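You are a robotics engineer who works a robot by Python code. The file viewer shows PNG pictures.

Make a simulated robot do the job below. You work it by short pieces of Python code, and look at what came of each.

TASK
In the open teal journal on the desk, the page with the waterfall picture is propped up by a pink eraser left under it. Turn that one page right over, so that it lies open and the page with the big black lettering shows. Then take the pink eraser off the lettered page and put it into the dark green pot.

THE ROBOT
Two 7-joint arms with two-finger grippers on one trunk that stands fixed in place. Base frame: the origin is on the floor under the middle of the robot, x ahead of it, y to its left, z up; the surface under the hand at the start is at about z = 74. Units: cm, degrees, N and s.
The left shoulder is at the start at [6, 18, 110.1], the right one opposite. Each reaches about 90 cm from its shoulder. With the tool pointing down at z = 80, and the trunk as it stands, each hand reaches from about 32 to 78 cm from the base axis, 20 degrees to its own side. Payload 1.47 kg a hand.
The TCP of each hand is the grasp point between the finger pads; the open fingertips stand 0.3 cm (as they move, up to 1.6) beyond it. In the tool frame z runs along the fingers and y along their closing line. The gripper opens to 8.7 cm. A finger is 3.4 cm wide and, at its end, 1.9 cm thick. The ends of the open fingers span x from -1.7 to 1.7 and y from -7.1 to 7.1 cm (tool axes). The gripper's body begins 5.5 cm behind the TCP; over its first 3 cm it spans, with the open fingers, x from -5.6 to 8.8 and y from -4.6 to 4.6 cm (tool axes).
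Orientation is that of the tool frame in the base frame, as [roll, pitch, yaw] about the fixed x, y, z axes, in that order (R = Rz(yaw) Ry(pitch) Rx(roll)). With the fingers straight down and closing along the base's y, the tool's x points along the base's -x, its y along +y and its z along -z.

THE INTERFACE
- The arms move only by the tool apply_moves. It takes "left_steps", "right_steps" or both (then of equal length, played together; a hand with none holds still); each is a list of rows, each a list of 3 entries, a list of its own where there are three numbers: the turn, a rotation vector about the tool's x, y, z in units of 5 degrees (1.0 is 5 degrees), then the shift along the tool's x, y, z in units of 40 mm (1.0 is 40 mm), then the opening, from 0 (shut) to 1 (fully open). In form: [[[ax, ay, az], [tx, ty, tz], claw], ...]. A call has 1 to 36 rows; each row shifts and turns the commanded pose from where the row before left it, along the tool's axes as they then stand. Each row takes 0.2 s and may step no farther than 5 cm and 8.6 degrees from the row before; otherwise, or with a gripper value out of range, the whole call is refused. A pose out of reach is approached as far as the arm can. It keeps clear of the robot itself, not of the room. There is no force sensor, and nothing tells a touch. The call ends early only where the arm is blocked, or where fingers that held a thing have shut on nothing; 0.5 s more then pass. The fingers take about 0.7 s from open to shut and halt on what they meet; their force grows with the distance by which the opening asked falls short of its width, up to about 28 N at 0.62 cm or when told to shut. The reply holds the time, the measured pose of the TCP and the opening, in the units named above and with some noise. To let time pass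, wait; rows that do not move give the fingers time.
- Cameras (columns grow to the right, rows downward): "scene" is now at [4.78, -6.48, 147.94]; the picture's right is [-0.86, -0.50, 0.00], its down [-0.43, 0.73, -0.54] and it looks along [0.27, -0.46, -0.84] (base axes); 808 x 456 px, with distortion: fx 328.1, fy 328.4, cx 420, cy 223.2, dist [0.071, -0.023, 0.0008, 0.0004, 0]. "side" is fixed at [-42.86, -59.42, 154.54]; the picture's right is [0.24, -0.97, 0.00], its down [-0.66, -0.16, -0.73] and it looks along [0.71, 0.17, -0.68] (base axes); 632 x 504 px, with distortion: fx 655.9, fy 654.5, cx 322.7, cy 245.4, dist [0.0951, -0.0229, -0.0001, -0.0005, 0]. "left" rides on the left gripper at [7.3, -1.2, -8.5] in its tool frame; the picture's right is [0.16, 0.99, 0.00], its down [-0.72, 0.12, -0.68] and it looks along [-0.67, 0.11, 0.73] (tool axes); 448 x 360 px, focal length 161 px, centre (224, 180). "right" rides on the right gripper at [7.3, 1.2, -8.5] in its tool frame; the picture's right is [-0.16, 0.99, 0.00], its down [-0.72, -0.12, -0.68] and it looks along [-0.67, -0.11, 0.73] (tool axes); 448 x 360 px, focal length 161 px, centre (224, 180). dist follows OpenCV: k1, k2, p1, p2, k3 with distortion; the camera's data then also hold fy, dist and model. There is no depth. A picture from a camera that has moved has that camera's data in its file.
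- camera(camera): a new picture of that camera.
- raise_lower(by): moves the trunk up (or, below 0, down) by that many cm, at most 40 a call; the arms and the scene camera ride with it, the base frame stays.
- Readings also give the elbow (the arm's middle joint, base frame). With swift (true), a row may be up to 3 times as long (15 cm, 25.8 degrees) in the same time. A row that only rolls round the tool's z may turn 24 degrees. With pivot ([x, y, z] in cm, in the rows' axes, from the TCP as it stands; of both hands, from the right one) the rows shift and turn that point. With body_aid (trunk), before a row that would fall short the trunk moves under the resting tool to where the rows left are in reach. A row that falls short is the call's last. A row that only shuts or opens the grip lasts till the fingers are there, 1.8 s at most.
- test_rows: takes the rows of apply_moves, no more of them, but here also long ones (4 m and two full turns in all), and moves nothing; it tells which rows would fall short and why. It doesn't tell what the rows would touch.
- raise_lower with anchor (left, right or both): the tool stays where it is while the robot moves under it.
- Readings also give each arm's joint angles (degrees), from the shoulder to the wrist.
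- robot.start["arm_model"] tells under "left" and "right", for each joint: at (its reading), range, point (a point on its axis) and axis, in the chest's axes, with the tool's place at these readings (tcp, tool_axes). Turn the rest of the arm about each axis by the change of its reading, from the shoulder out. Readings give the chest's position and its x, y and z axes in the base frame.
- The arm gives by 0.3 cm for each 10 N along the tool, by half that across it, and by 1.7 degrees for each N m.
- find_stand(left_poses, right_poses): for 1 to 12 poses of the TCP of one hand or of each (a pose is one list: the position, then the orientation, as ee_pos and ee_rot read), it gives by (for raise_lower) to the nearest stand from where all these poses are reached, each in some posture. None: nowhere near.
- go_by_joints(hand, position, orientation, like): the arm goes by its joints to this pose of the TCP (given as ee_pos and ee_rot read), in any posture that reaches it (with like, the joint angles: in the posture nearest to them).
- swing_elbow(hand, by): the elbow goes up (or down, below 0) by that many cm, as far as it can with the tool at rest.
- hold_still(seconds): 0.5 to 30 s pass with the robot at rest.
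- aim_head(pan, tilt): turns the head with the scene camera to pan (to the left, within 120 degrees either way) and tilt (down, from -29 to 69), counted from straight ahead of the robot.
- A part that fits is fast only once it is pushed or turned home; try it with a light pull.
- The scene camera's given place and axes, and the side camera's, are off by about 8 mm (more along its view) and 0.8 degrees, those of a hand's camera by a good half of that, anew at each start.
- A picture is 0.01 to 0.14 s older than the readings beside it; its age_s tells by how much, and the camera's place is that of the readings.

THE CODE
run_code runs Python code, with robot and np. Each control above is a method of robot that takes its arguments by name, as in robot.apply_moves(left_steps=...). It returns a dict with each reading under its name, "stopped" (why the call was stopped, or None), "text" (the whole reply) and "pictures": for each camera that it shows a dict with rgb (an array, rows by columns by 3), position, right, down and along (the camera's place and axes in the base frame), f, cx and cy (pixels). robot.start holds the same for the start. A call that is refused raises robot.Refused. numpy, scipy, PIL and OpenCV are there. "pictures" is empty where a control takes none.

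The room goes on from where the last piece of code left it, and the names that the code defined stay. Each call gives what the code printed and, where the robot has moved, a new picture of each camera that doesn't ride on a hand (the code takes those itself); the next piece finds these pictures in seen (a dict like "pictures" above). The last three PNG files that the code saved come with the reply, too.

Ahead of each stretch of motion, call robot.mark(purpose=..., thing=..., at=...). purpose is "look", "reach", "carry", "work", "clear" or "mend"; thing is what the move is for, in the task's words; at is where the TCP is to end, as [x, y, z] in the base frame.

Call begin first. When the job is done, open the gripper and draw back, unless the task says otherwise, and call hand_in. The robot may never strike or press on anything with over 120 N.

Request:
begin()

```text
The code runs in /workdir/runs/start0.
clock: 0.0
left_ee_pos: [46.24, -4.81, 112.45]
left_ee_rot: [-180.0, -0.1, 180.0]
left_finger_gap: 8.69
left_joint angles: [-36.1, 28.6, -0.6, 99.4, -17.6, 65.1, 44.8]
left_elbow: [22.95, 17.02, 142.87]
right_ee_pos: [43.88, -50.5, 112.5]
right_ee_rot: [180.0, 0.0, -179.9]
right_finger_gap: 8.68
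right_joint angles: [44.0, 11.6, 15.1, 90.9, -21.9, 69.1, -23.1]
right_elbow: [14.51, -36.69, 140.49]
trunk travel left (down, up): [-10.0, 13.0]
chest position: [2.98, 0.04, 110.01]
chest axes: [[1.0, -0.0004, 0.0], [0.0004, 1.0, 0.0], [0.0, 0.0, 1.0]]
head pan, tilt: [-59.7, 57.5]
at 0 s; pictures: scene, side
```

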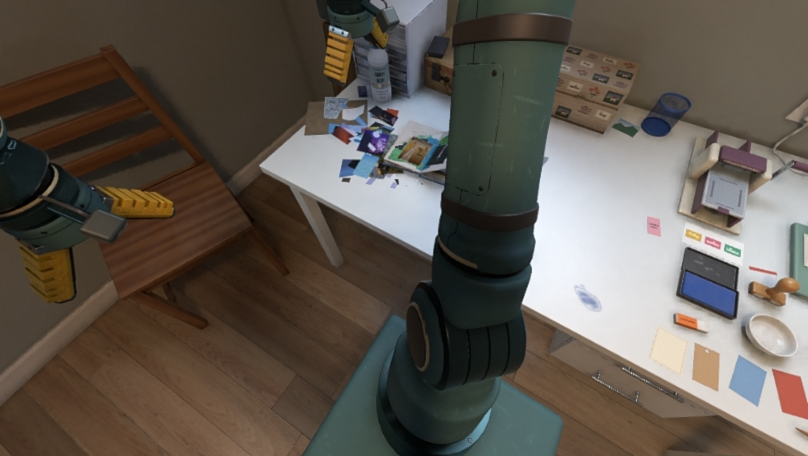

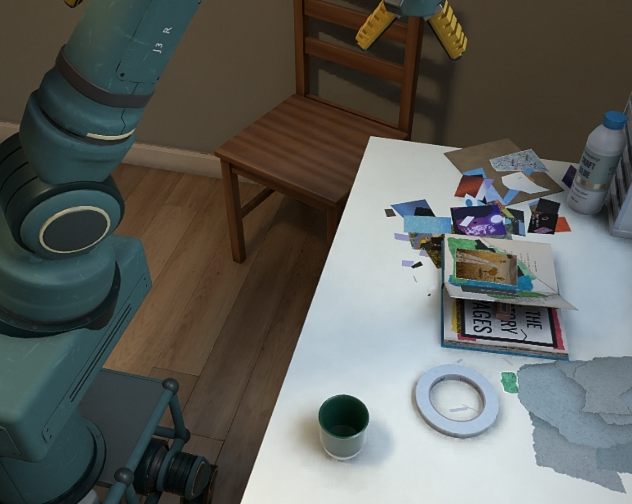

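```python
from PIL import Image
import cv2
print(robot.start.keys())
print(robot.start['arm_model'])
P={}
for c in ['scene','side','left','right']:
    r=robot.camera(camera=c)
    p=r['pictures'][c]; P[c]=p
    print(c,{k:v for k,v in p.items() if k!='rgb'})
def save(p,name,box=None,s=2):
    im=Image.fromarray(p['rgb'])
    if box: im=im.crop(box)
    im=im.resize((int(im.width*s),int(im.height*s)),Image.LANCZOS); im.save(name)
save(P['side'],'side_z.png',(400,200,610,400),5)
save(P['right'],'right.png',None,2.5)
save(P['left'],'left.png',None,2.5)
```

```text
dict_keys(['stopped', 'text', 'clock', 'left_ee_pos', 'left_ee_rot', 'left_finger_gap', 'left_joint angles', 'left_elbow', 'right_ee_pos', 'right_ee_rot', 'right_finger_gap', 'right_joint angles', 'right_elbow', 'trunk travel left (down, up)', 'chest position', 'chest axes', 'head pan, tilt', 'pictures', 'arm_model'])
{'left': {'at': [-36.12, 28.56, -0.62, 99.36, -17.59, 65.08, 44.8], 'range': [[-129.0, 129.0], [-84.0, 118.0], [-147.0, 147.0], [2.0, 147.0], [-164.0, 164.0], [-115.0, 115.0], [-172.0, 172.0]], 'point': [[3.0, 12.29, -15.56], [3.0, 17.97, 0.0], [7.22, 18.37, 10.07], [19.74, 16.89, 32.52], [28.53, 9.76, 31.24], [43.23, -4.85, 21.63], [43.23, -4.86, 14.63]], 'axis': [[0.0, 0.3429, 0.9394], [0.5895, 0.7588, -0.277], [-0.3861, -0.0365, -0.9217], [0.5818, 0.7658, -0.274], [-0.6435, 0.6394, 0.4208], [0.7049, 0.7093, 0.0002], [-0.0005, 0.0003, 1.0]], 'slides': [False, False, False, False, False, False, False], 'tcp': [43.24, -4.86, 2.39], 'tool_axes': [[-1.0, 0.0004, -0.0005], [0.0004, 1.0, -0.0002], [0.0005, -0.0003, -1.0]]}, 'right': {'at': [44.01, 11.64, 15.1, 90.89, -21.89, 69.05, -23.12], 'range': [[-129.0, 129.0], [-84.0, 118.0], [-147.0, 147.0], [2.0, 147.0], [-164.0, 164.0], [-115.0, 115.0], [-172.0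, 172.0]], 'point': [[3.0, -12.29, -15.56], [3.0, -17.97, 0.0], [4.59, -23.08, 9.52], [11.51, -36.39, 30.45], [21.34, -42.12, 29.86], [40.96, -50.5, 21.69], [40.96, -50.5, 14.69]], 'axis': [[0.0, 0.3429, -0.9394], [0.6948, 0.6756, 0.2466], [0.1451, -0.4675, 0.872], [0.4873, 0.8008, 0.3483], [0.8587, -0.3671, -0.3576], [0.3931, 0.9195, 0.0], [0.0, 0.0001, -1.0]], 'slides': [False, False, False, False, False, False, False], 'tcp': [40.96, -50.5, 2.45], 'tool_axes': [[-1.0, 0.0004, 0.0], [0.0004, 1.0, 0.0001], [0.0, 0.0001, -1.0]]}}
scene {'position': array([  4.78,  -6.48, 147.94]), 'right': array([-0.8635, -0.5044,  0.    ]), 'down': array([-0.4255,  0.7283, -0.5371]), 'along': array([ 0.2709, -0.4638, -0.8435]), 'f': 328.1, 'cx': 420.0, 'cy': 223.2, 'fy': 328.4, 'dist': array([ 0.071 , -0.023 ,  0.0008,  0.0004,  0.    ]), 'model': 'radial', 'age_s': 0.124}
side {'position': array([-42.86, -59.42, 154.54]), 'right': array([ 0.2378, -0.9713,  0.    ]), 'down': array([-0.6615, -0.162 , -0.7323]), 'along': array([ 0.7113,  0.1742, -0.681 ]), 'f': 655.9, 'cx': 322.7, 'cy': 245.4, 'fy': 654.5, 'dist': array([ 0.0951, -0.0229, -0.0001, -0.0005,  0.    ]), 'model': 'radial', 'age_s': 0.117}
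left {'position': array([ 38.89,  -5.98, 121.05]), 'right': array([-1.572e-01,  9.876e-01, -2.000e-04]), 'down': array([0.7235, 0.1153, 0.6807]), 'along': array([ 0.6722,  0.1067, -0.7326]), 'f': 160.6, 'cx': 224.0, 'cy': 180.0, 'age_s': 0.12}
right {'position': array([ 36.78, -49.37, 120.9 ]), 'right': array([ 1.598e-01,  9.871e-01, -6.000e-04]), 'down': array([ 0.7233, -0.1167,  0.6806]), 'along': array([ 0.6717, -0.1091, -0.7326]), 'f': 160.6, 'cx': 224.0, 'cy': 180.0, 'age_s': 0.111}
at 0 s; pictures: side_z.png, right.png, left.png
```

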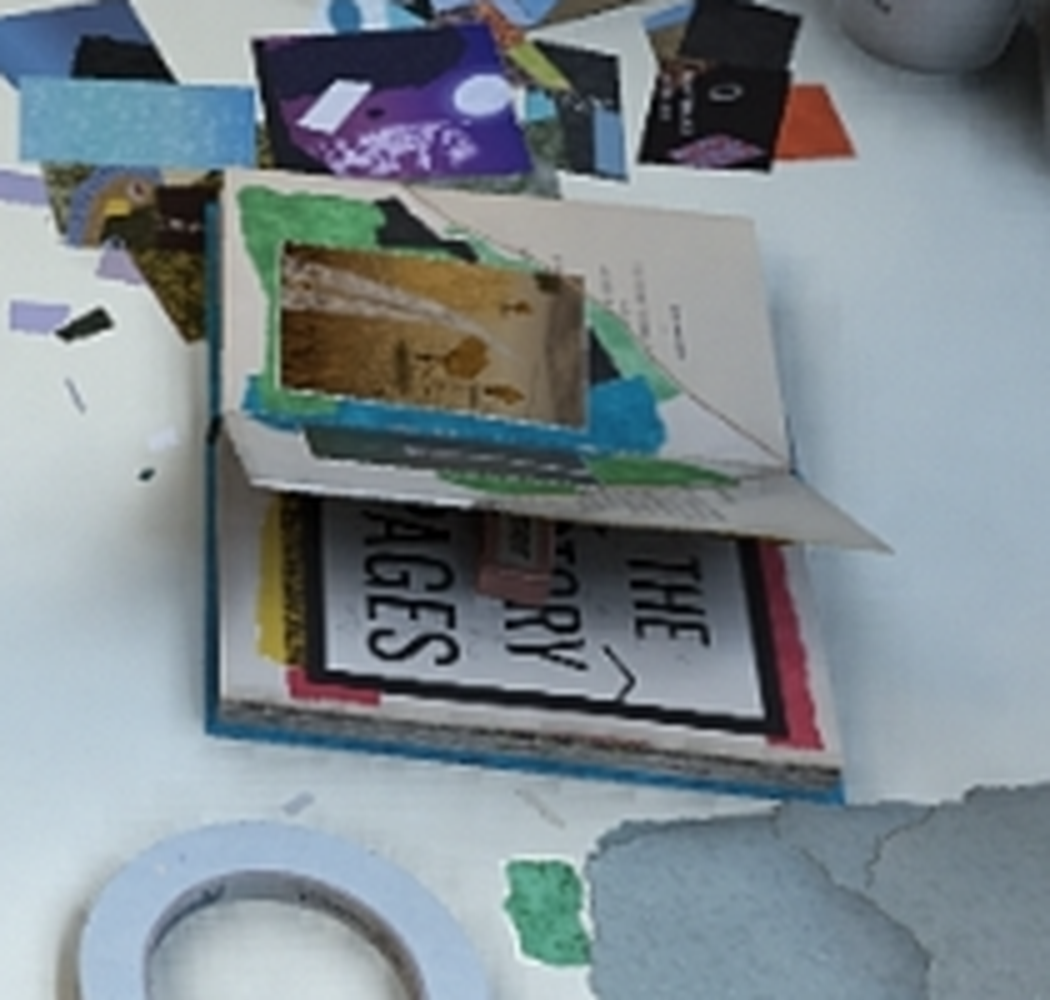

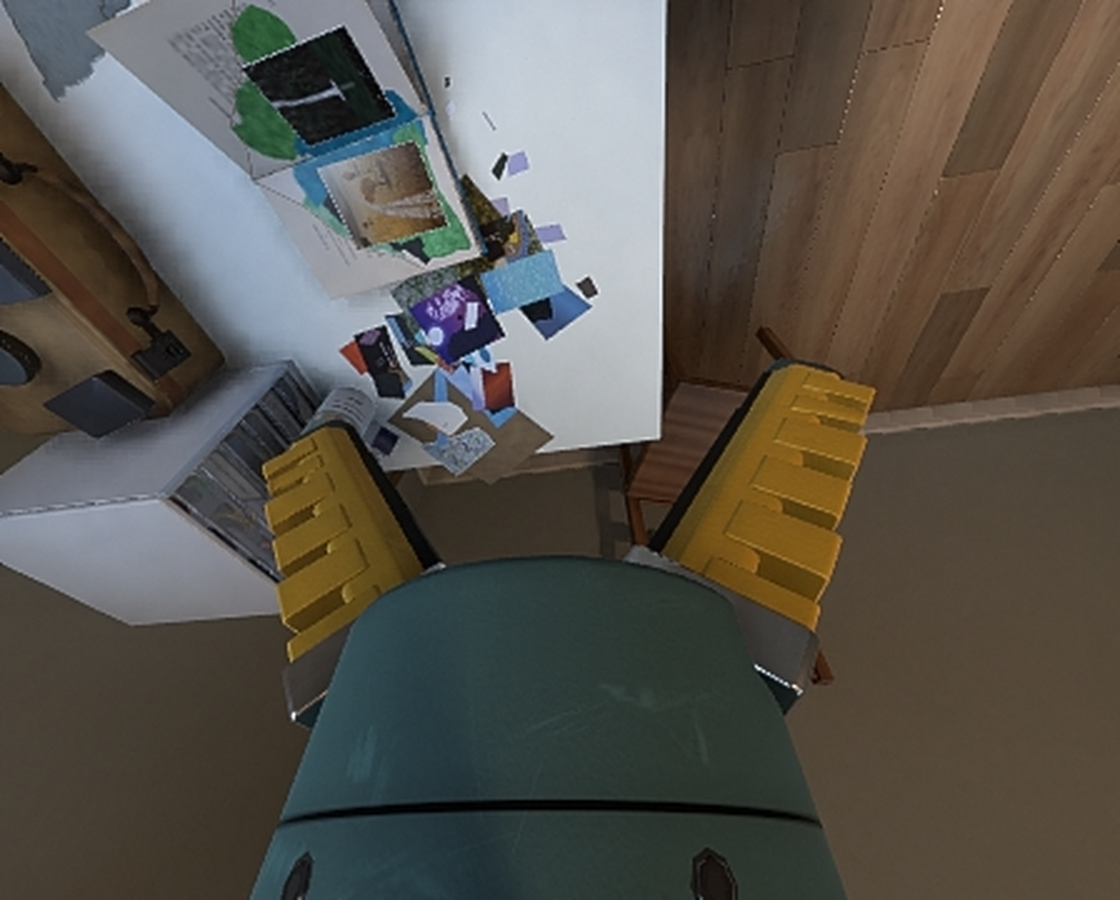

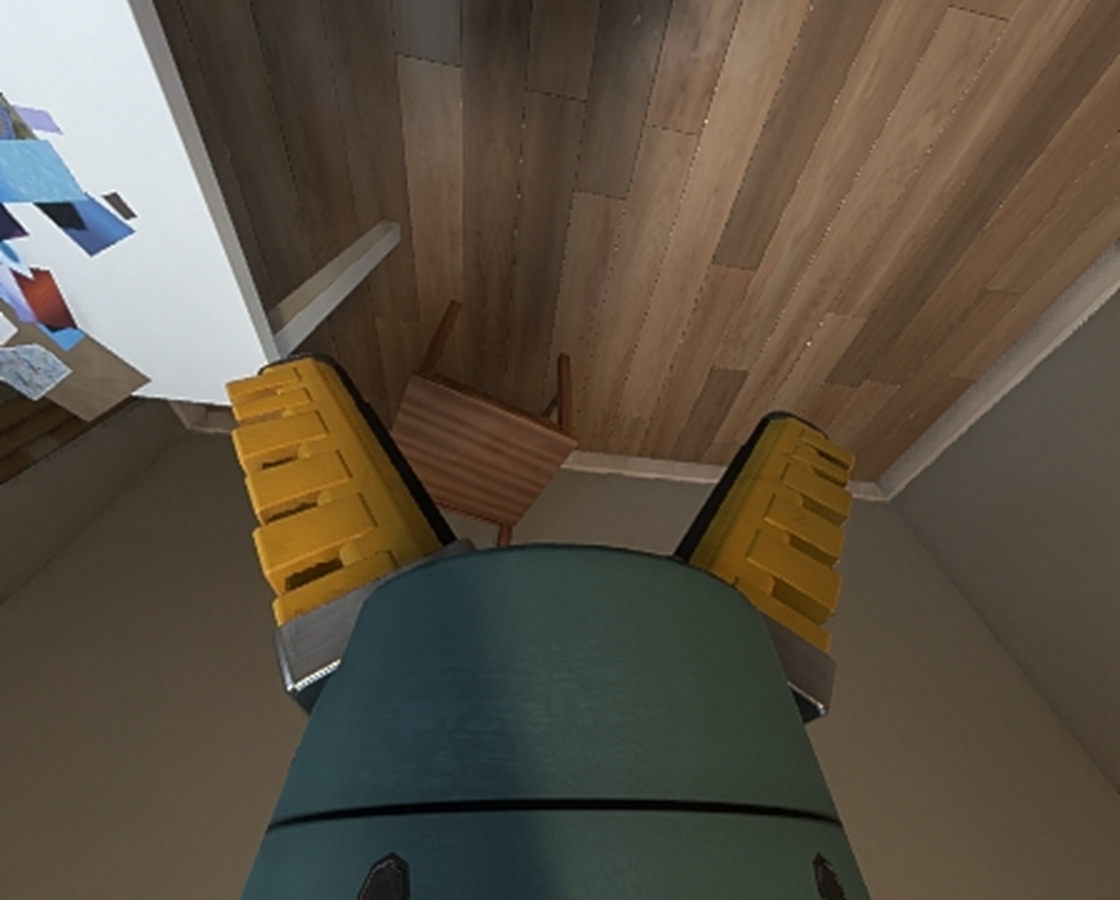

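```python
from scipy.spatial.transform import Rotation as Rot
from PIL import ImageDraw
def ray(p,uv):
    K=np.array([[p['f'],0,p['cx']],[0,p.get('fy',p['f']),p['cy']],[0,0,1.]])
    d=np.array(p.get('dist',np.zeros(5)),float)
    xy=cv2.undistortPoints(np.array([[uv]],float),K,d)[0,0]
    v=p['right']*xy[0]+p['down']*xy[1]+p['along']
    return np.array(p['position'],float),v/np.linalg.norm(v)
def onz(p,uv,z):
    o,v=ray(p,uv); return o+v*(z-o[2])/v[2]
def proj(p,X):
    X=np.atleast_2d(X)-p['position']
    c=np.stack([X@p['right'],X@p['down'],X@p['along']],1)
    K=np.array([[p['f'],0,p['cx']],[0,p.get('fy',p['f']),p['cy']],[0,0,1.]])
    d=np.array(p.get('dist',np.zeros(5)),float)
    return cv2.projectPoints(c,np.zeros(3),np.zeros(3),K,d)[0][:,0]
def tri(*obs):
    A=np.zeros((3,3));b=np.zeros(3);R=[]
    for p,uv in obs:
        o,v=ray(p,uv);M=np.eye(3)-np.outer(v,v);A+=M;b+=M@o;R.append((o,M))
    X=np.linalg.solve(A,b)
    return X.round(2),[round(float(np.linalg.norm(M@(X-o))),2) for o,M in R]
def gsave(p,name,box,s,step=10,pts=None,gamma=1):
    a=p['rgb']
    if gamma!=1: a=(255*(a/255.)**gamma).astype(np.uint8)
    im=Image.fromarray(a).crop(box)
    im=im.resize((int(im.width*s),int(im.height*s)),Image.BICUBIC)
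    d=ImageDraw.Draw(im)
    for x in range((box[0]//step+1)*step,box[2],step):
        X=(x-box[0]+.5)*s; d.line([X,0,X,8],fill='red'); d.text((X-8,9),str(x),fill='red')
    for y in range((box[1]//step+1)*step,box[3],step):
        Y=(y-box[1]+.5)*s; d.line([0,Y,8,Y],fill='red'); d.text((10,Y-5),str(y),fill='red')
    if pts is not None:
        for u,v in proj(p,pts):
            X=(u-box[0]+.5)*s;Y=(v-box[1]+.5)*s; d.ellipse([X-3,Y-3,X+3,Y+3],outline='magenta')
    im.save(name)
def avg(c,n=6):
    ps=[robot.camera(camera=c)['pictures'][c] for i in range(n)]
    q=dict(ps[0]); q['rgb']=np.mean([p['rgb'] for p in ps],0).astype(np.uint8)
    for k in ['position','right','down','along']: q[k]=np.mean([p[k] for p in ps],0)
    return q
P={c:avg(c) for c in ['scene','side','right']}
P0=P
gsave(P['side'],'a.png',(430,225,590,370),7,gamma=.8)
gsave(P['right'],'b.png',(20,0,220,140),6,gamma=.8)
gsave(P['scene'],'c.png',(330,90,470,200),8)
```

```text
at 0 s; pictures: a.png, b.png, c.png
```

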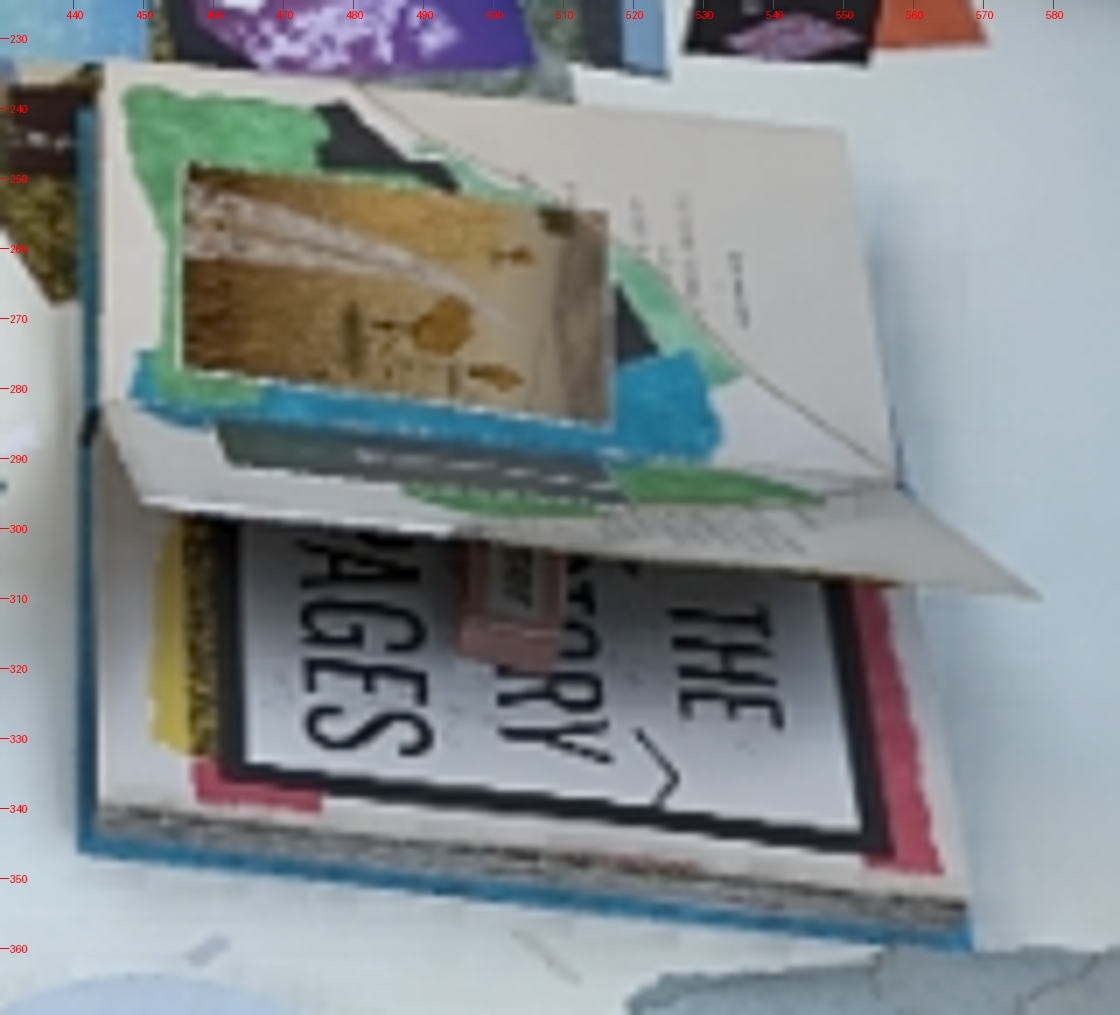

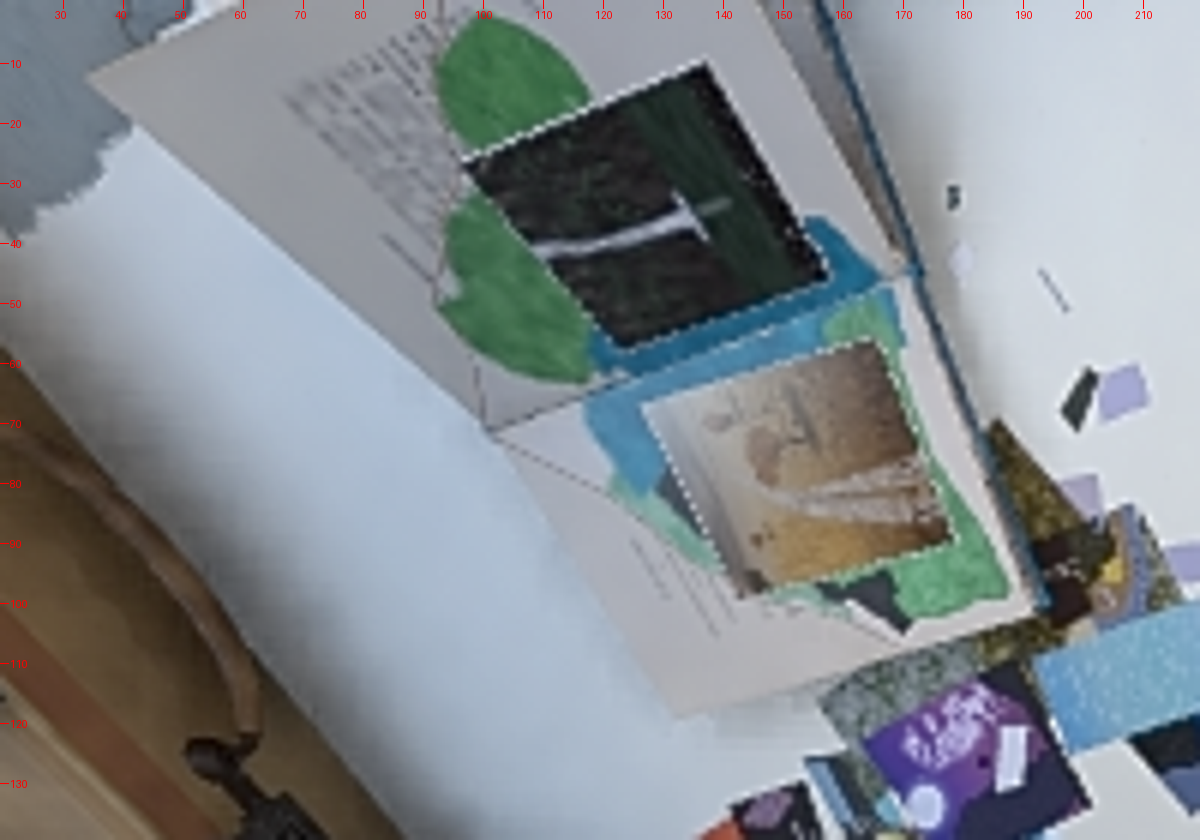

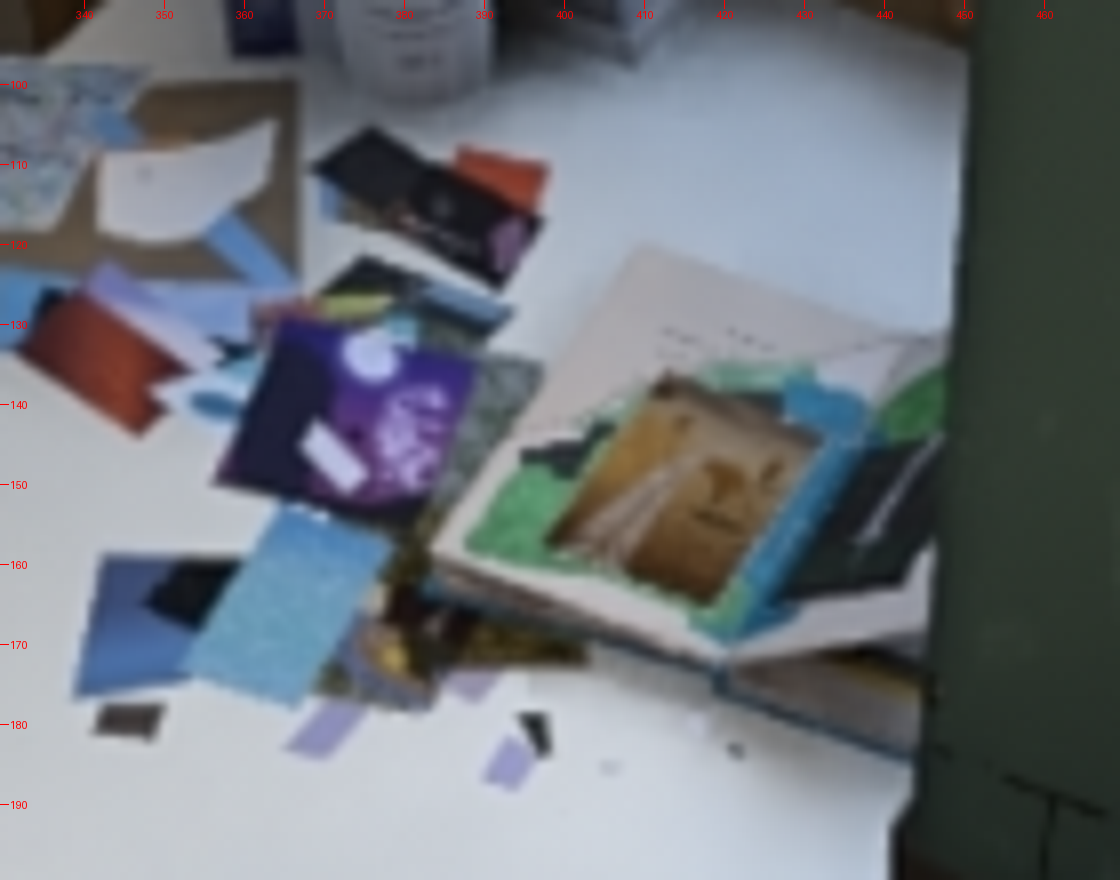

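```python
S,Rr,C=P['side'],P['right'],P['scene']
pts={
'left_far':[(S,(549.7,243.3)),(Rr,(131.7,119)),(C,(409.2,119.5))],
'left_near':[(S,(444.3,233.6)),(Rr,(191.5,101.5)),(C,(383,158))],
'spine_near':[(S,(444,282.3)),(Rr,(170.5,45.3)),(C,(420,171.5))],
'spine_far':[(S,(557,292.7)),(Rr,(100.5,71.7)),(C,(443,131.7))],
'page_far':[(S,(578.5,310)),(Rr,(33.5,12.3))],
'photo1':[(S,(456.3,248)),(Rr,(178,89.5)),(C,(397.8,157.5))],
'photo2':[(S,(455.5,277)),(Rr,(164.5,56.3)),(C,(418.3,165))],
'photo3':[(S,(516.5,285.3)),(Rr,(126.5,67)),(C,(432,144.3))],
'photo4':[(S,(516.3,254.8)),(Rr,(143.5,99)),(C,(412.5,135.8))],
'dot':[(S,(429,294.3)),(Rr,(178.3,32.3)),(C,(421.4,183.3))],
'orange':[(S,(570.7,230.8)),(C,(397.9,110))],
'purple':[(S,(505.7,234.3)),(Rr,(163.5,123.5)),(C,(388.7,134.7))],
'tablecorner':[(S,(370,136)),(Rr,(264,175.5)),(C,(260,165.5))],
}
for k,v in pts.items(): print(k,tri(*v))
for k,uv in {'right_near':(443.5,339),'right_far':(567,353),'er1':(495,318.5),'er2':(509,320.5)}.items(): print(k,onz(S,uv,75.6))
for k,uv in {'cov_near':(440.5,346),'cov_far':(568.3,360.5),'potbase':(343,445),'tape':(457,402)}.items(): print(k,onz(S,uv,74))
for z in [78,80,82,84,86]: print(z,onz(S,(449.8,296.5),z),onz(S,(578.5,310),z),onz(S,(343.5,416),z))
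gsave(P['side'],'a.png',(300,350,520,480),5)
save(P['scene'],'b.png',None,2)
```

```text
left_far (array([ 50.64, -78.25,  75.53]), [0.7, 0.12, 0.6])
left_near (array([ 48.8 , -60.06,  75.48]), [0.66, 0.17, 0.53])
spine_near (array([ 36.96, -61.36,  74.99]), [0.65, 0.24, 0.57])
spine_far (array([ 38.96, -79.48,  75.07]), [0.67, 0.27, 0.41])
page_far (array([ 29.22, -80.66,  81.41]), [0.34, 0.34])
photo1 (array([ 45.38, -62.56,  75.43]), [0.61, 0.3, 0.43])
photo2 (array([ 38.56, -63.22,  75.16]), [0.75, 0.28, 0.53])
photo3 (array([ 39.22, -73.02,  74.91]), [0.6, 0.13, 0.48])
photo4 (array([ 46.22, -72.61,  75.33]), [0.51, 0.22, 0.53])
dot (array([ 35.21, -59.24,  73.14]), [0.56, 0.21, 0.43])
orange (array([ 57.59, -82.4 ,  73.41]), [0.71, 0.71])
purple (array([ 54.15, -71.04,  73.13]), [0.74, 0.18, 0.67])
tablecorner (array([ 79.79, -40.58,  73.51]), [0.68, 0.41, 0.36])
right_near [ 23.56562596 -62.12521589  75.6       ]
right_far [ 25.3908935  -80.03103368  75.6       ]
er1 [ 29.63424317 -69.47957731  75.6       ]
er2 [ 29.74602075 -71.59661878  75.6       ]
cov_near [ 23.42299445 -61.87634341  74.        ]
cov_far [ 25.36846236 -80.59000799  74.        ]
potbase [  3.42006555 -50.90971328  74.        ]
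tape [ 13.9318926  -65.20744376  74.        ]
78 [ 30.3403481  -62.10775517  78.        ] [ 32.26452374 -81.31711009  78.        ] [  5.26476857 -50.4891808   78.        ]
80 [ 28.42761363 -62.03752378  80.        ] [ 30.30151032 -80.7449358   80.        ] [  4.0072622  -50.72254425  80.        ]
82 [ 26.51487916 -61.9672924   82.        ] [ 28.33849689 -80.17276151  82.        ] [  2.74975584 -50.9559077   82.        ]
84 [ 24.60214469 -61.89706101  84.        ] [ 26.37548347 -79.60058721  84.        ] [  1.49224947 -51.18927115  84.        ]
86 [ 22.68941023 -61.82682962  86.        ] [ 24.41247005 -79.02841292  86.        ] [  0.23474311 -51.4226346   86.        ]
at 0 s; pictures: a.png, b.png
```

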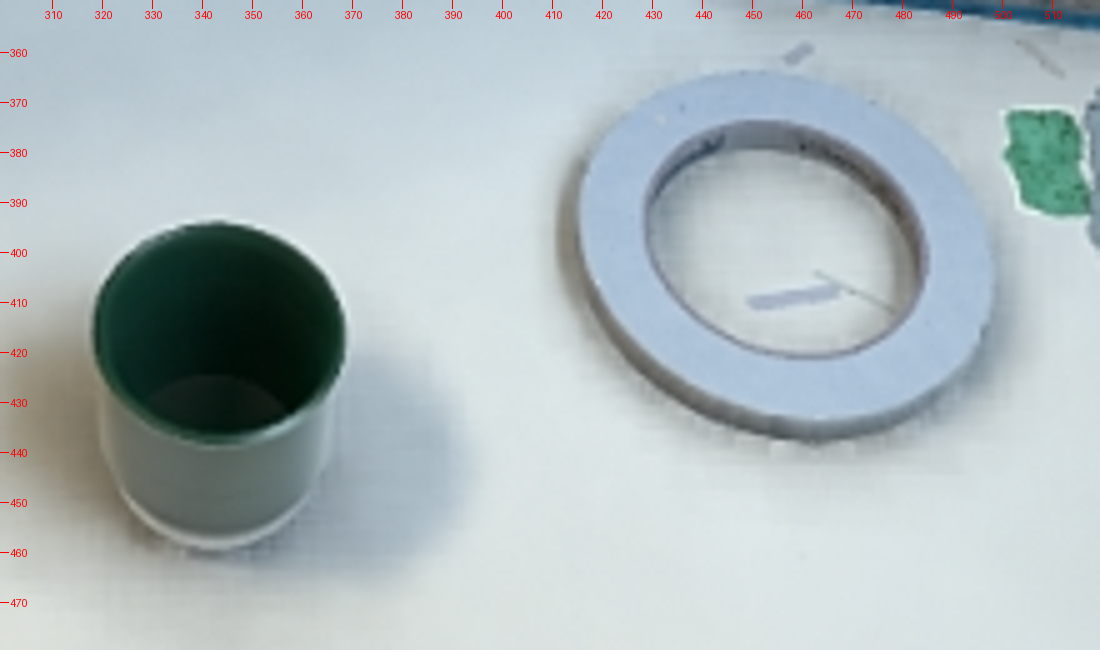

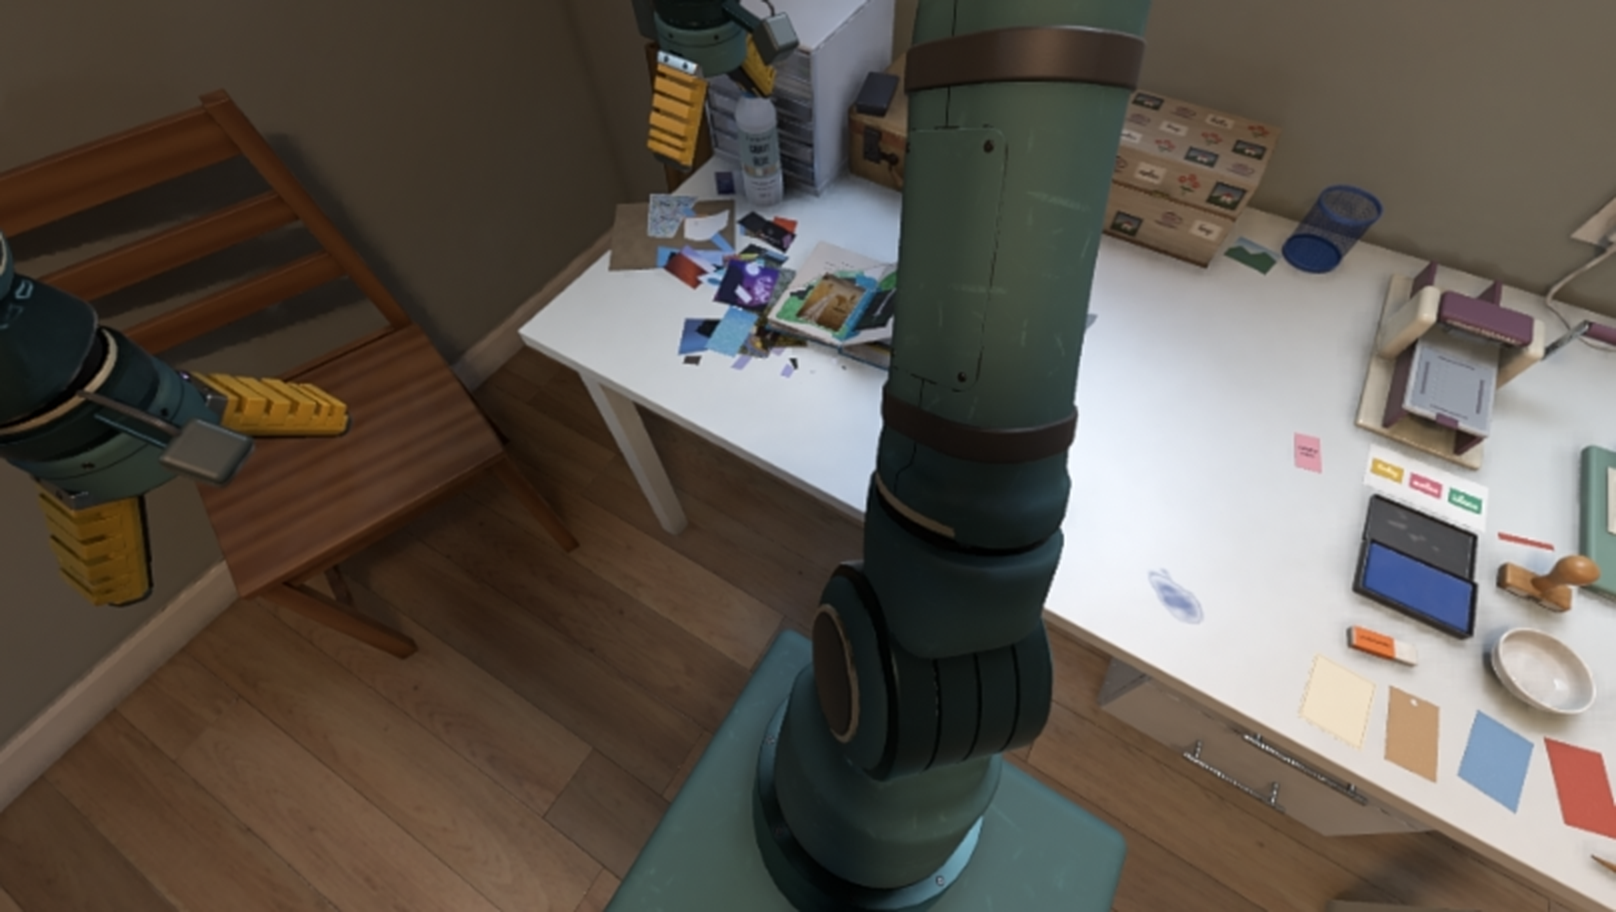

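```python
from scipy.spatial.transform import Slerp
R0=Rot.from_matrix(np.diag([-1.,1,-1]))
def ori(yaw,pitch): return Rot.from_euler('z',yaw,degrees=True)*Rot.from_euler('y',-pitch,degrees=True)*R0
def state(n=4):
    rs=[robot.camera(camera='right') for i in range(n)]
    p=np.mean([r['right_ee_pos'] for r in rs],0)
    R=Rot.from_euler('xyz',[r['right_ee_rot'] for r in rs],degrees=True).mean()
    return p,R,np.mean([r['right_finger_gap'] for r in rs])/8.7
def rows_from(start,poses):
    p,R=start[0],start[1]; rows=[]
    for q,Q,c in poses:
        rows.append([[float(x) for x in (R.inv()*Q).as_rotvec(degrees=True)/5],[float(x) for x in R.inv().apply(np.array(q)-p)/4],float(np.clip(c,0,1))])
        p,R=np.array(q,float),Q
    return rows
def ease(t): return t*t*(3-2*t)
def line(a,b,n,e=ease):
    sl=Slerp([0,1],Rot.concatenate([a[1],b[1]]))
    return [(np.array(a[0])+(np.array(b[0])-a[0])*e(i/n),sl(min(1,e(i/n))),a[2]+(b[2]-a[2])*e(i/n)) for i in range(1,n+1)]
st=state(); st0=st; print(st[0],st[1].as_euler('xyz',degrees=True))
yaw=6.3; U=np.array([np.cos(np.radians(yaw)),np.sin(np.radians(yaw)),0]); V=np.array([-U[1],U[0],0]); Z=np.array([0,0,1.])
H=np.array([38,-70.4,75.6])
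pre=(H-16*U+Z*13,ori(yaw,30),0.55)
key=[pre,(H-13.5*U+4.5*Z,ori(yaw,40),.55),(H-10*U+4.5*Z,ori(yaw,40),.55),(H-6*U+8.5*Z,ori(yaw,35),.55),(H-2*U+10*Z,ori(yaw,25),.55),(H+4*U+9*Z,ori(yaw,10),.55),(H-5.5*U+8*Z,ori(yaw,0),.55),(H-5.5*U+1.5*Z,ori(yaw,0),.55),(H-5.5*U+12*Z,ori(yaw,0),.55),(np.array([3.5,-51,88]),ori(yaw,0),.55),(np.array([3.5,-51,81]),ori(yaw,0),.55)]
print(robot.test_rows(right_steps=rows_from(st,key))['text'])
```

```text
Traceback (most recent call last):
  File "code4", line 20, in <module>
    st=state(); st0=st; print(st[0],st[1].as_euler('xyz',degrees=True))
  File "code4", line 7, in state
    p=np.mean([r['right_ee_pos'] for r in rs],0)
               ~^^^^^^^^^^^^^^^^
KeyError: 'right_ee_pos'
at 0 s; pictures: none, as the robot has not moved
```

```python
def state(r): return np.array(r['right_ee_pos'],float),Rot.from_euler('xyz',r['right_ee_rot'],degrees=True),r['right_finger_gap']/8.7
st=state(robot.start); st0=st; print(st[0],st[1].as_euler('xyz',degrees=True))
yaw=6.3; U=np.array([np.cos(np.radians(yaw)),np.sin(np.radians(yaw)),0]); V=np.array([-U[1],U[0],0]); Z=np.array([0,0,1.])
H=np.array([38,-70.4,75.6])
pre=(H-16*U+Z*13,ori(yaw,30),0.55)
key=[pre,(H-13.5*U+4.5*Z,ori(yaw,40),.55),(H-10*U+4.5*Z,ori(yaw,40),.55),(H-6*U+8.5*Z,ori(yaw,35),.55),(H-2*U+10*Z,ori(yaw,25),.55),(H+4*U+9*Z,ori(yaw,10),.55),(H-5.5*U+8*Z,ori(yaw,0),.55),(H-5.5*U+1.5*Z,ori(yaw,0),.55),(H-5.5*U+12*Z,ori(yaw,0),.55),(np.array([3.5,-51,88]),ori(yaw,0),.55),(np.array([3.5,-51,81]),ori(yaw,0),.55)]
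print(robot.test_rows(right_steps=rows_from(st,key))['text'])
print(robot.camera(camera='right')['text'])
gsave(P['side'],'a.png',(340,0,480,70),7)
```

```text
[ 43.88 -50.5  112.5 ] [ 180.     0.  -179.9]
every row is in reach
taken
at 0 s; pictures: scene, side, a.png
```

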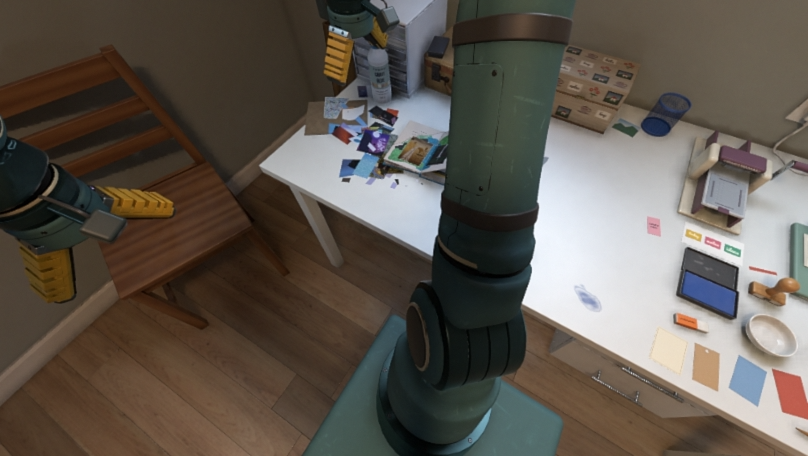

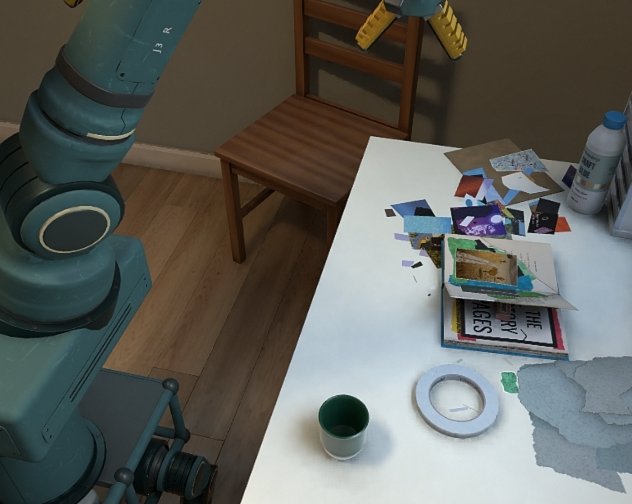

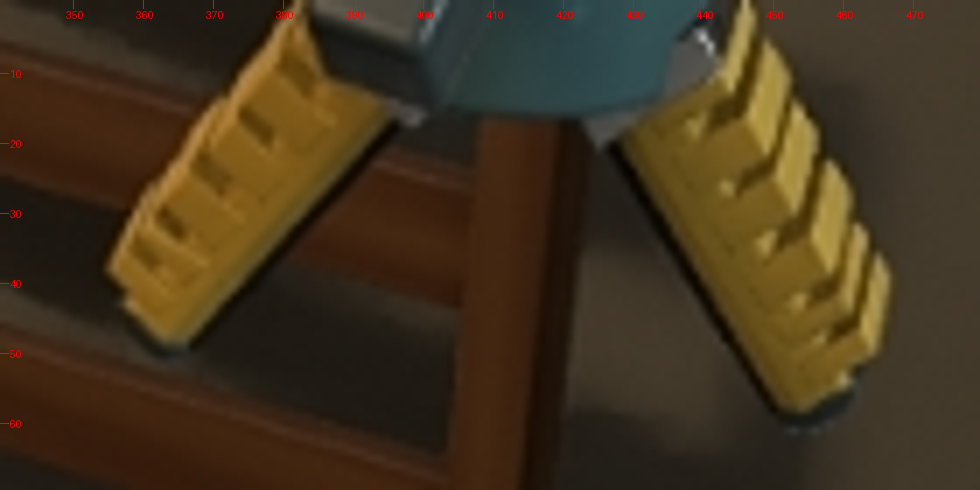

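```python
cmd=st0
def go(poses):
    global cmd,last
    rows=rows_from(cmd,poses)
    last=robot.apply_moves(right_steps=rows)
    cmd=poses[-1]
    m=state(last)
    print('stopped',last['stopped'],'t',last['clock'],'meas',m[0],last['right_ee_rot'],'gap',last['right_finger_gap'],'err',(m[0]-cmd[0]).round(2),(cmd[1].inv()*m[1]).as_rotvec(degrees=True).round(2),'elbow',last['right_elbow'],last['right_joint angles'],last['chest position'])
    return last
robot.mark(purpose='reach',thing='page with the waterfall picture',at=[float(x) for x in pre[0]])
go(line(cmd,pre,15))
P1={c:avg(c) for c in ['scene','side','right']}; m1=state(last)
gsave(P1['right'],'a.png',(0,0,448,360),3,step=20,gamma=.8)
gsave(P1['side'],'b.png',(380,170,632,400),5,gamma=.8)
gsave(P1['scene'],'c.png',(330,80,600,280),5)
```

```text
stopped None t 3.4 meas [ 22.12 -72.06  88.66] [179.9, 29.8, -173.8] gap 4.97 err [0.02 0.1  0.06] [-0.05  0.2   0.09] elbow [4.85, -49.59, 128.8] [95.9, 34.3, 18.9, 87.6, 25.0, 42.4, -109.6] [2.98, 0.04, 110.01]
at 3 s; pictures: scene, side, a.png, b.png, c.png
```

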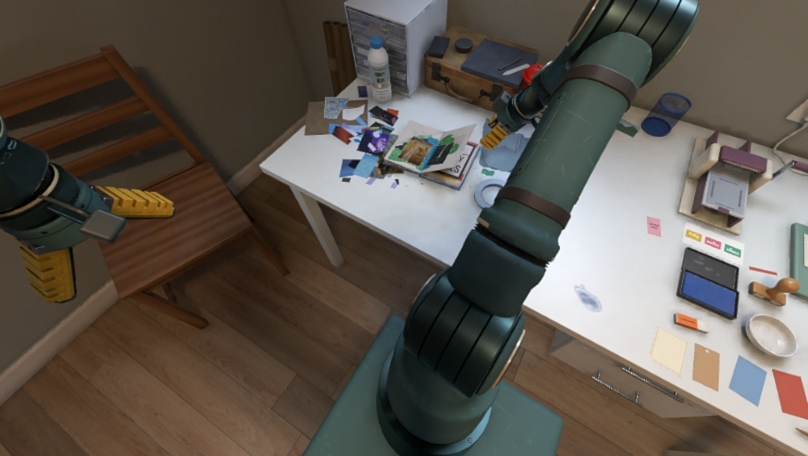

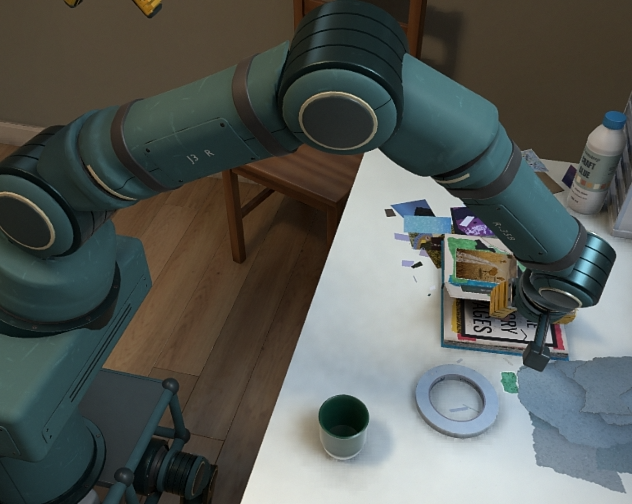

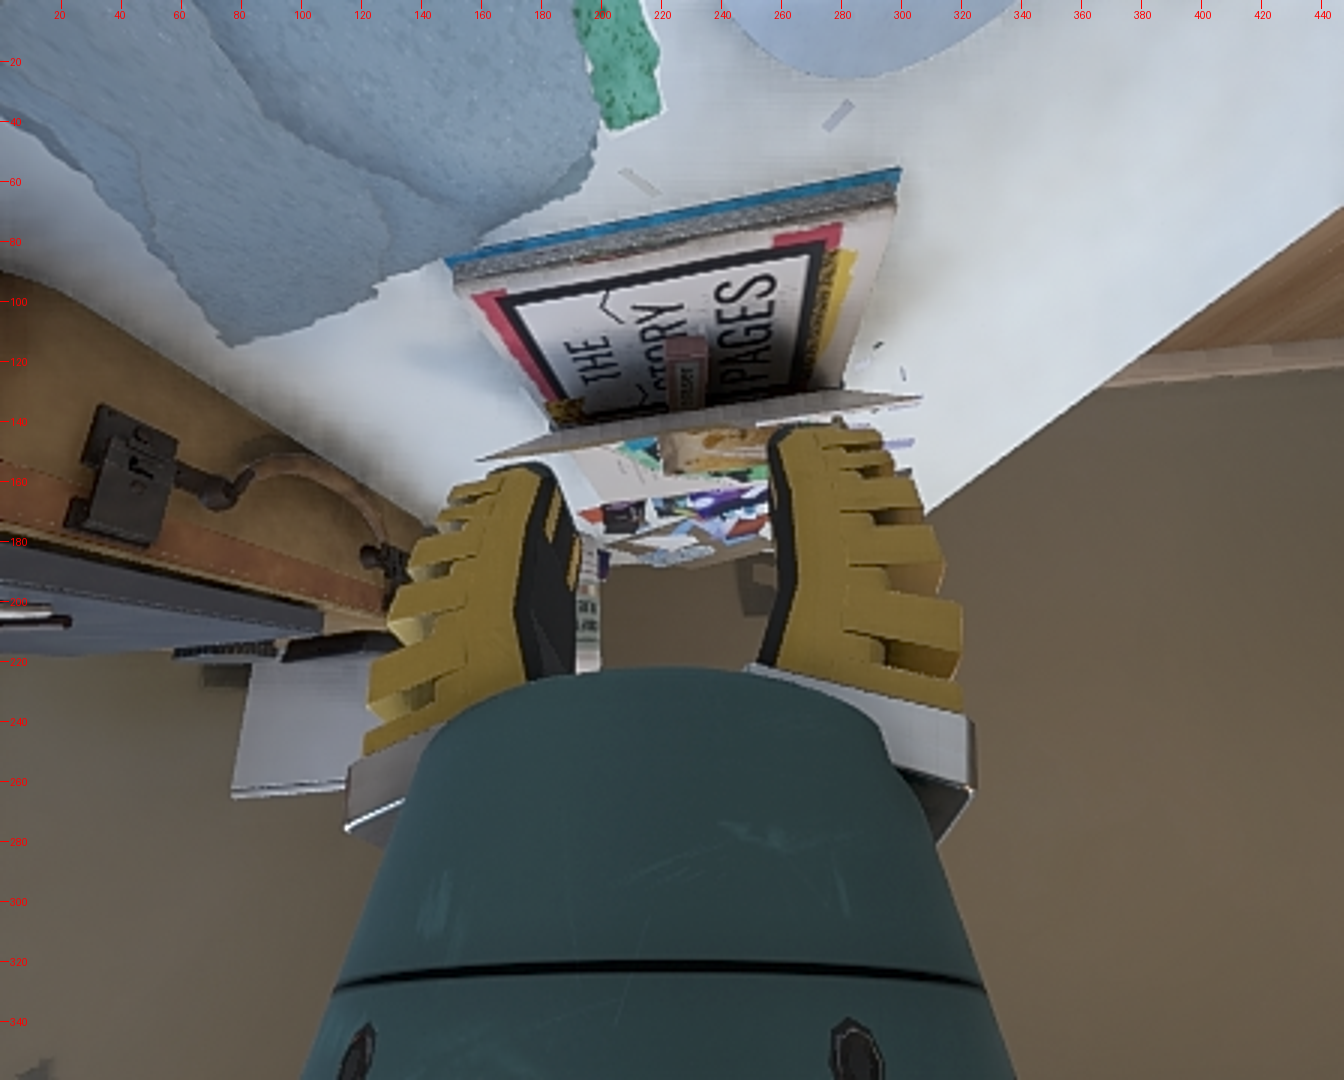

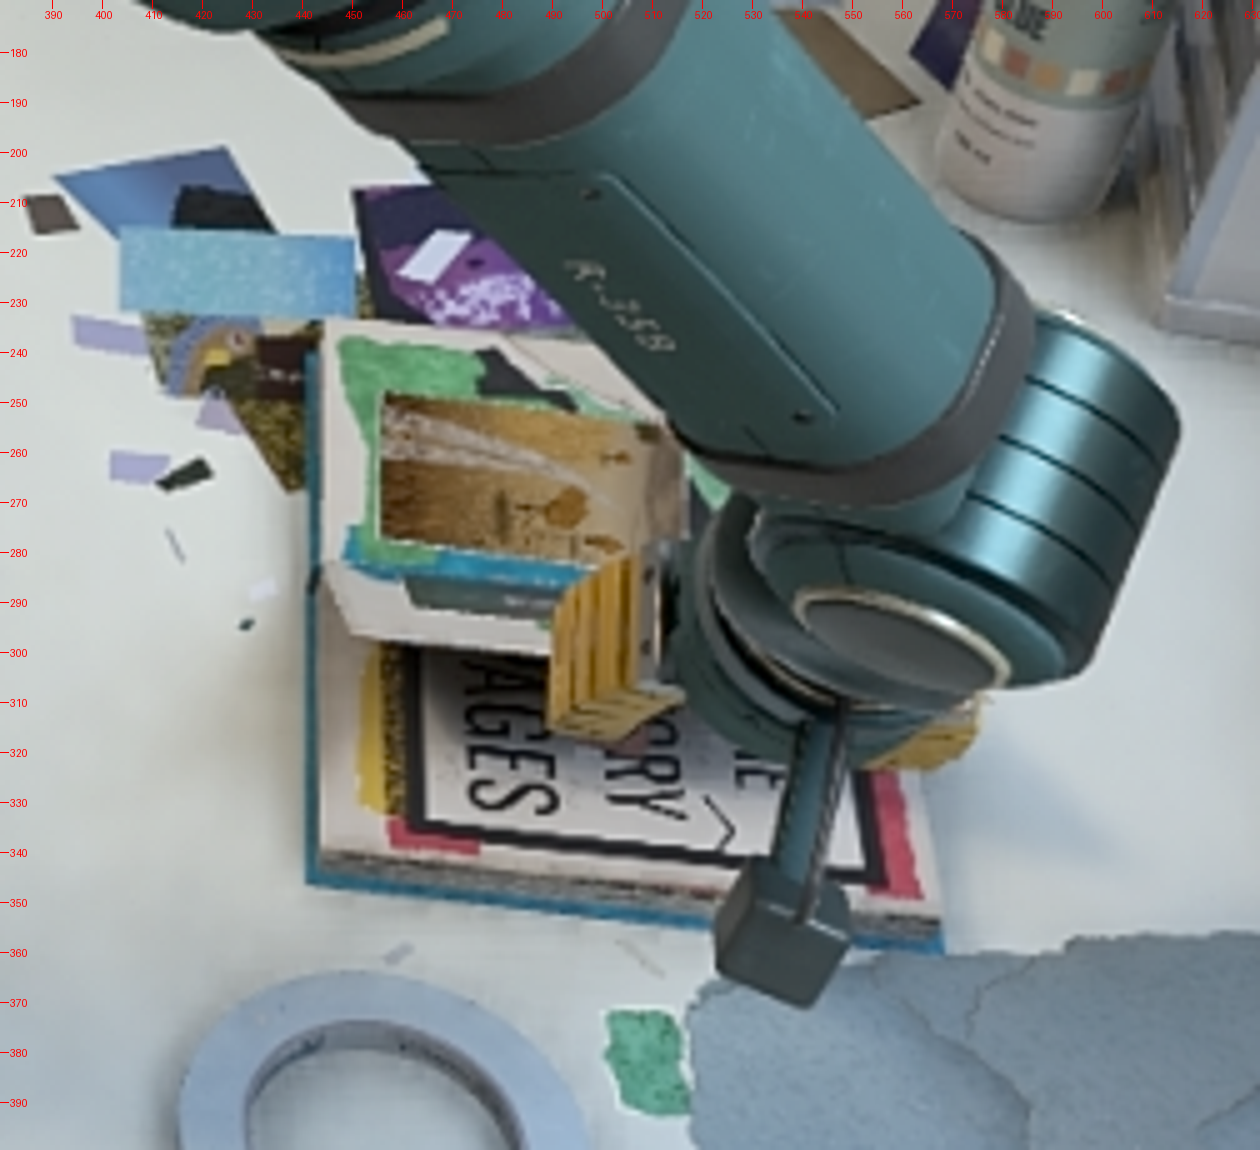

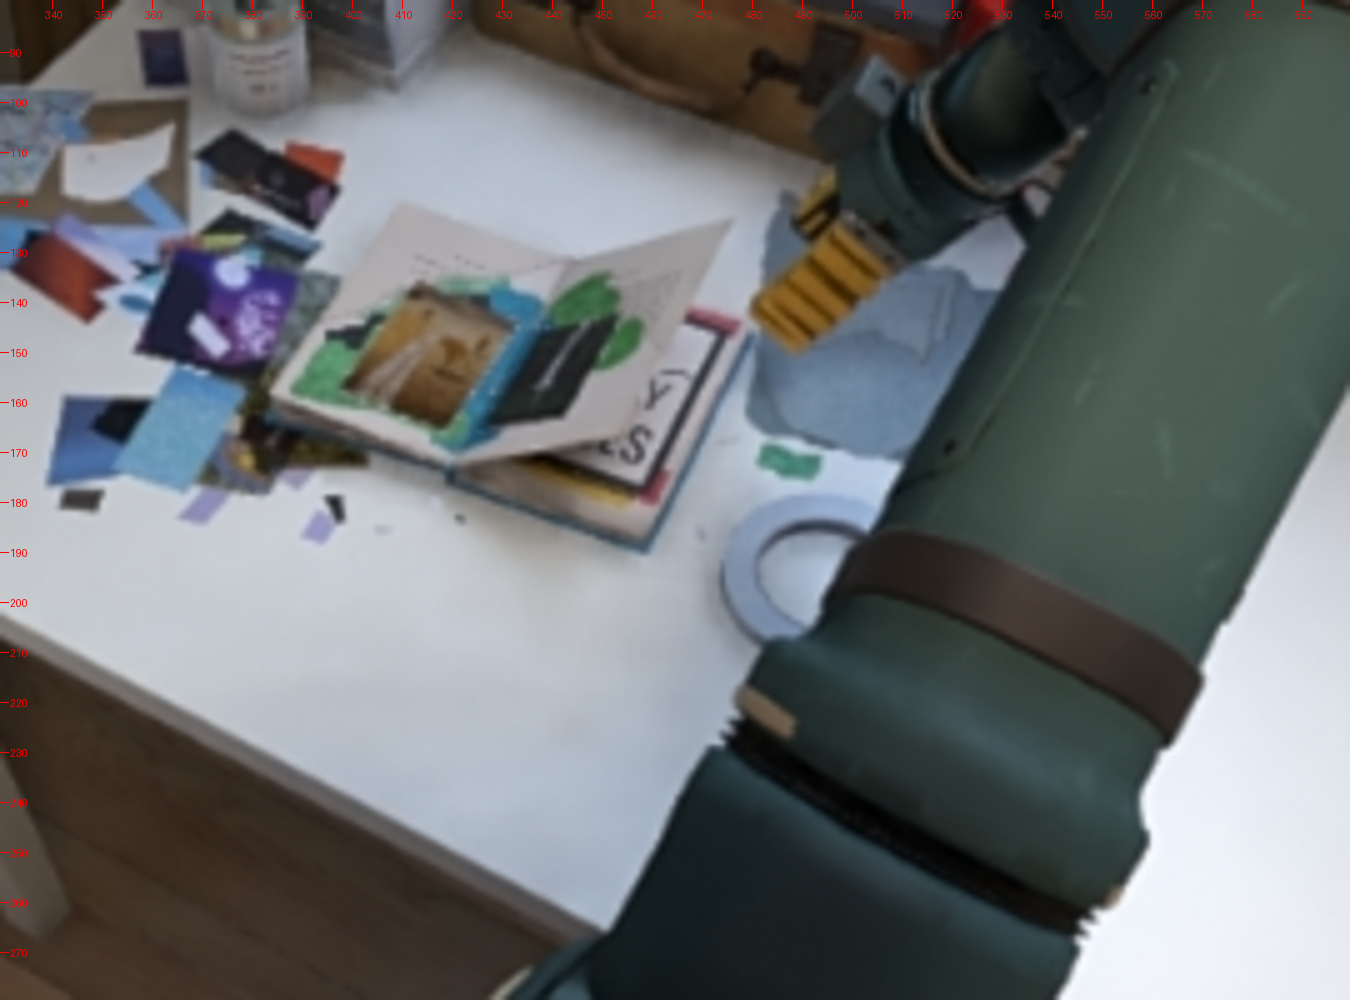

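```python
gsave(P1['right'],'a.png',(140,20,320,180),7,gamma=.7)
gsave(P1['scene'],'b.png',(410,115,500,200),12)
gsave(P0['side'],'c.png',(430,290,585,400),8,gamma=.8)
```

```text
at 3 s; pictures: a.png, b.png, c.png
```

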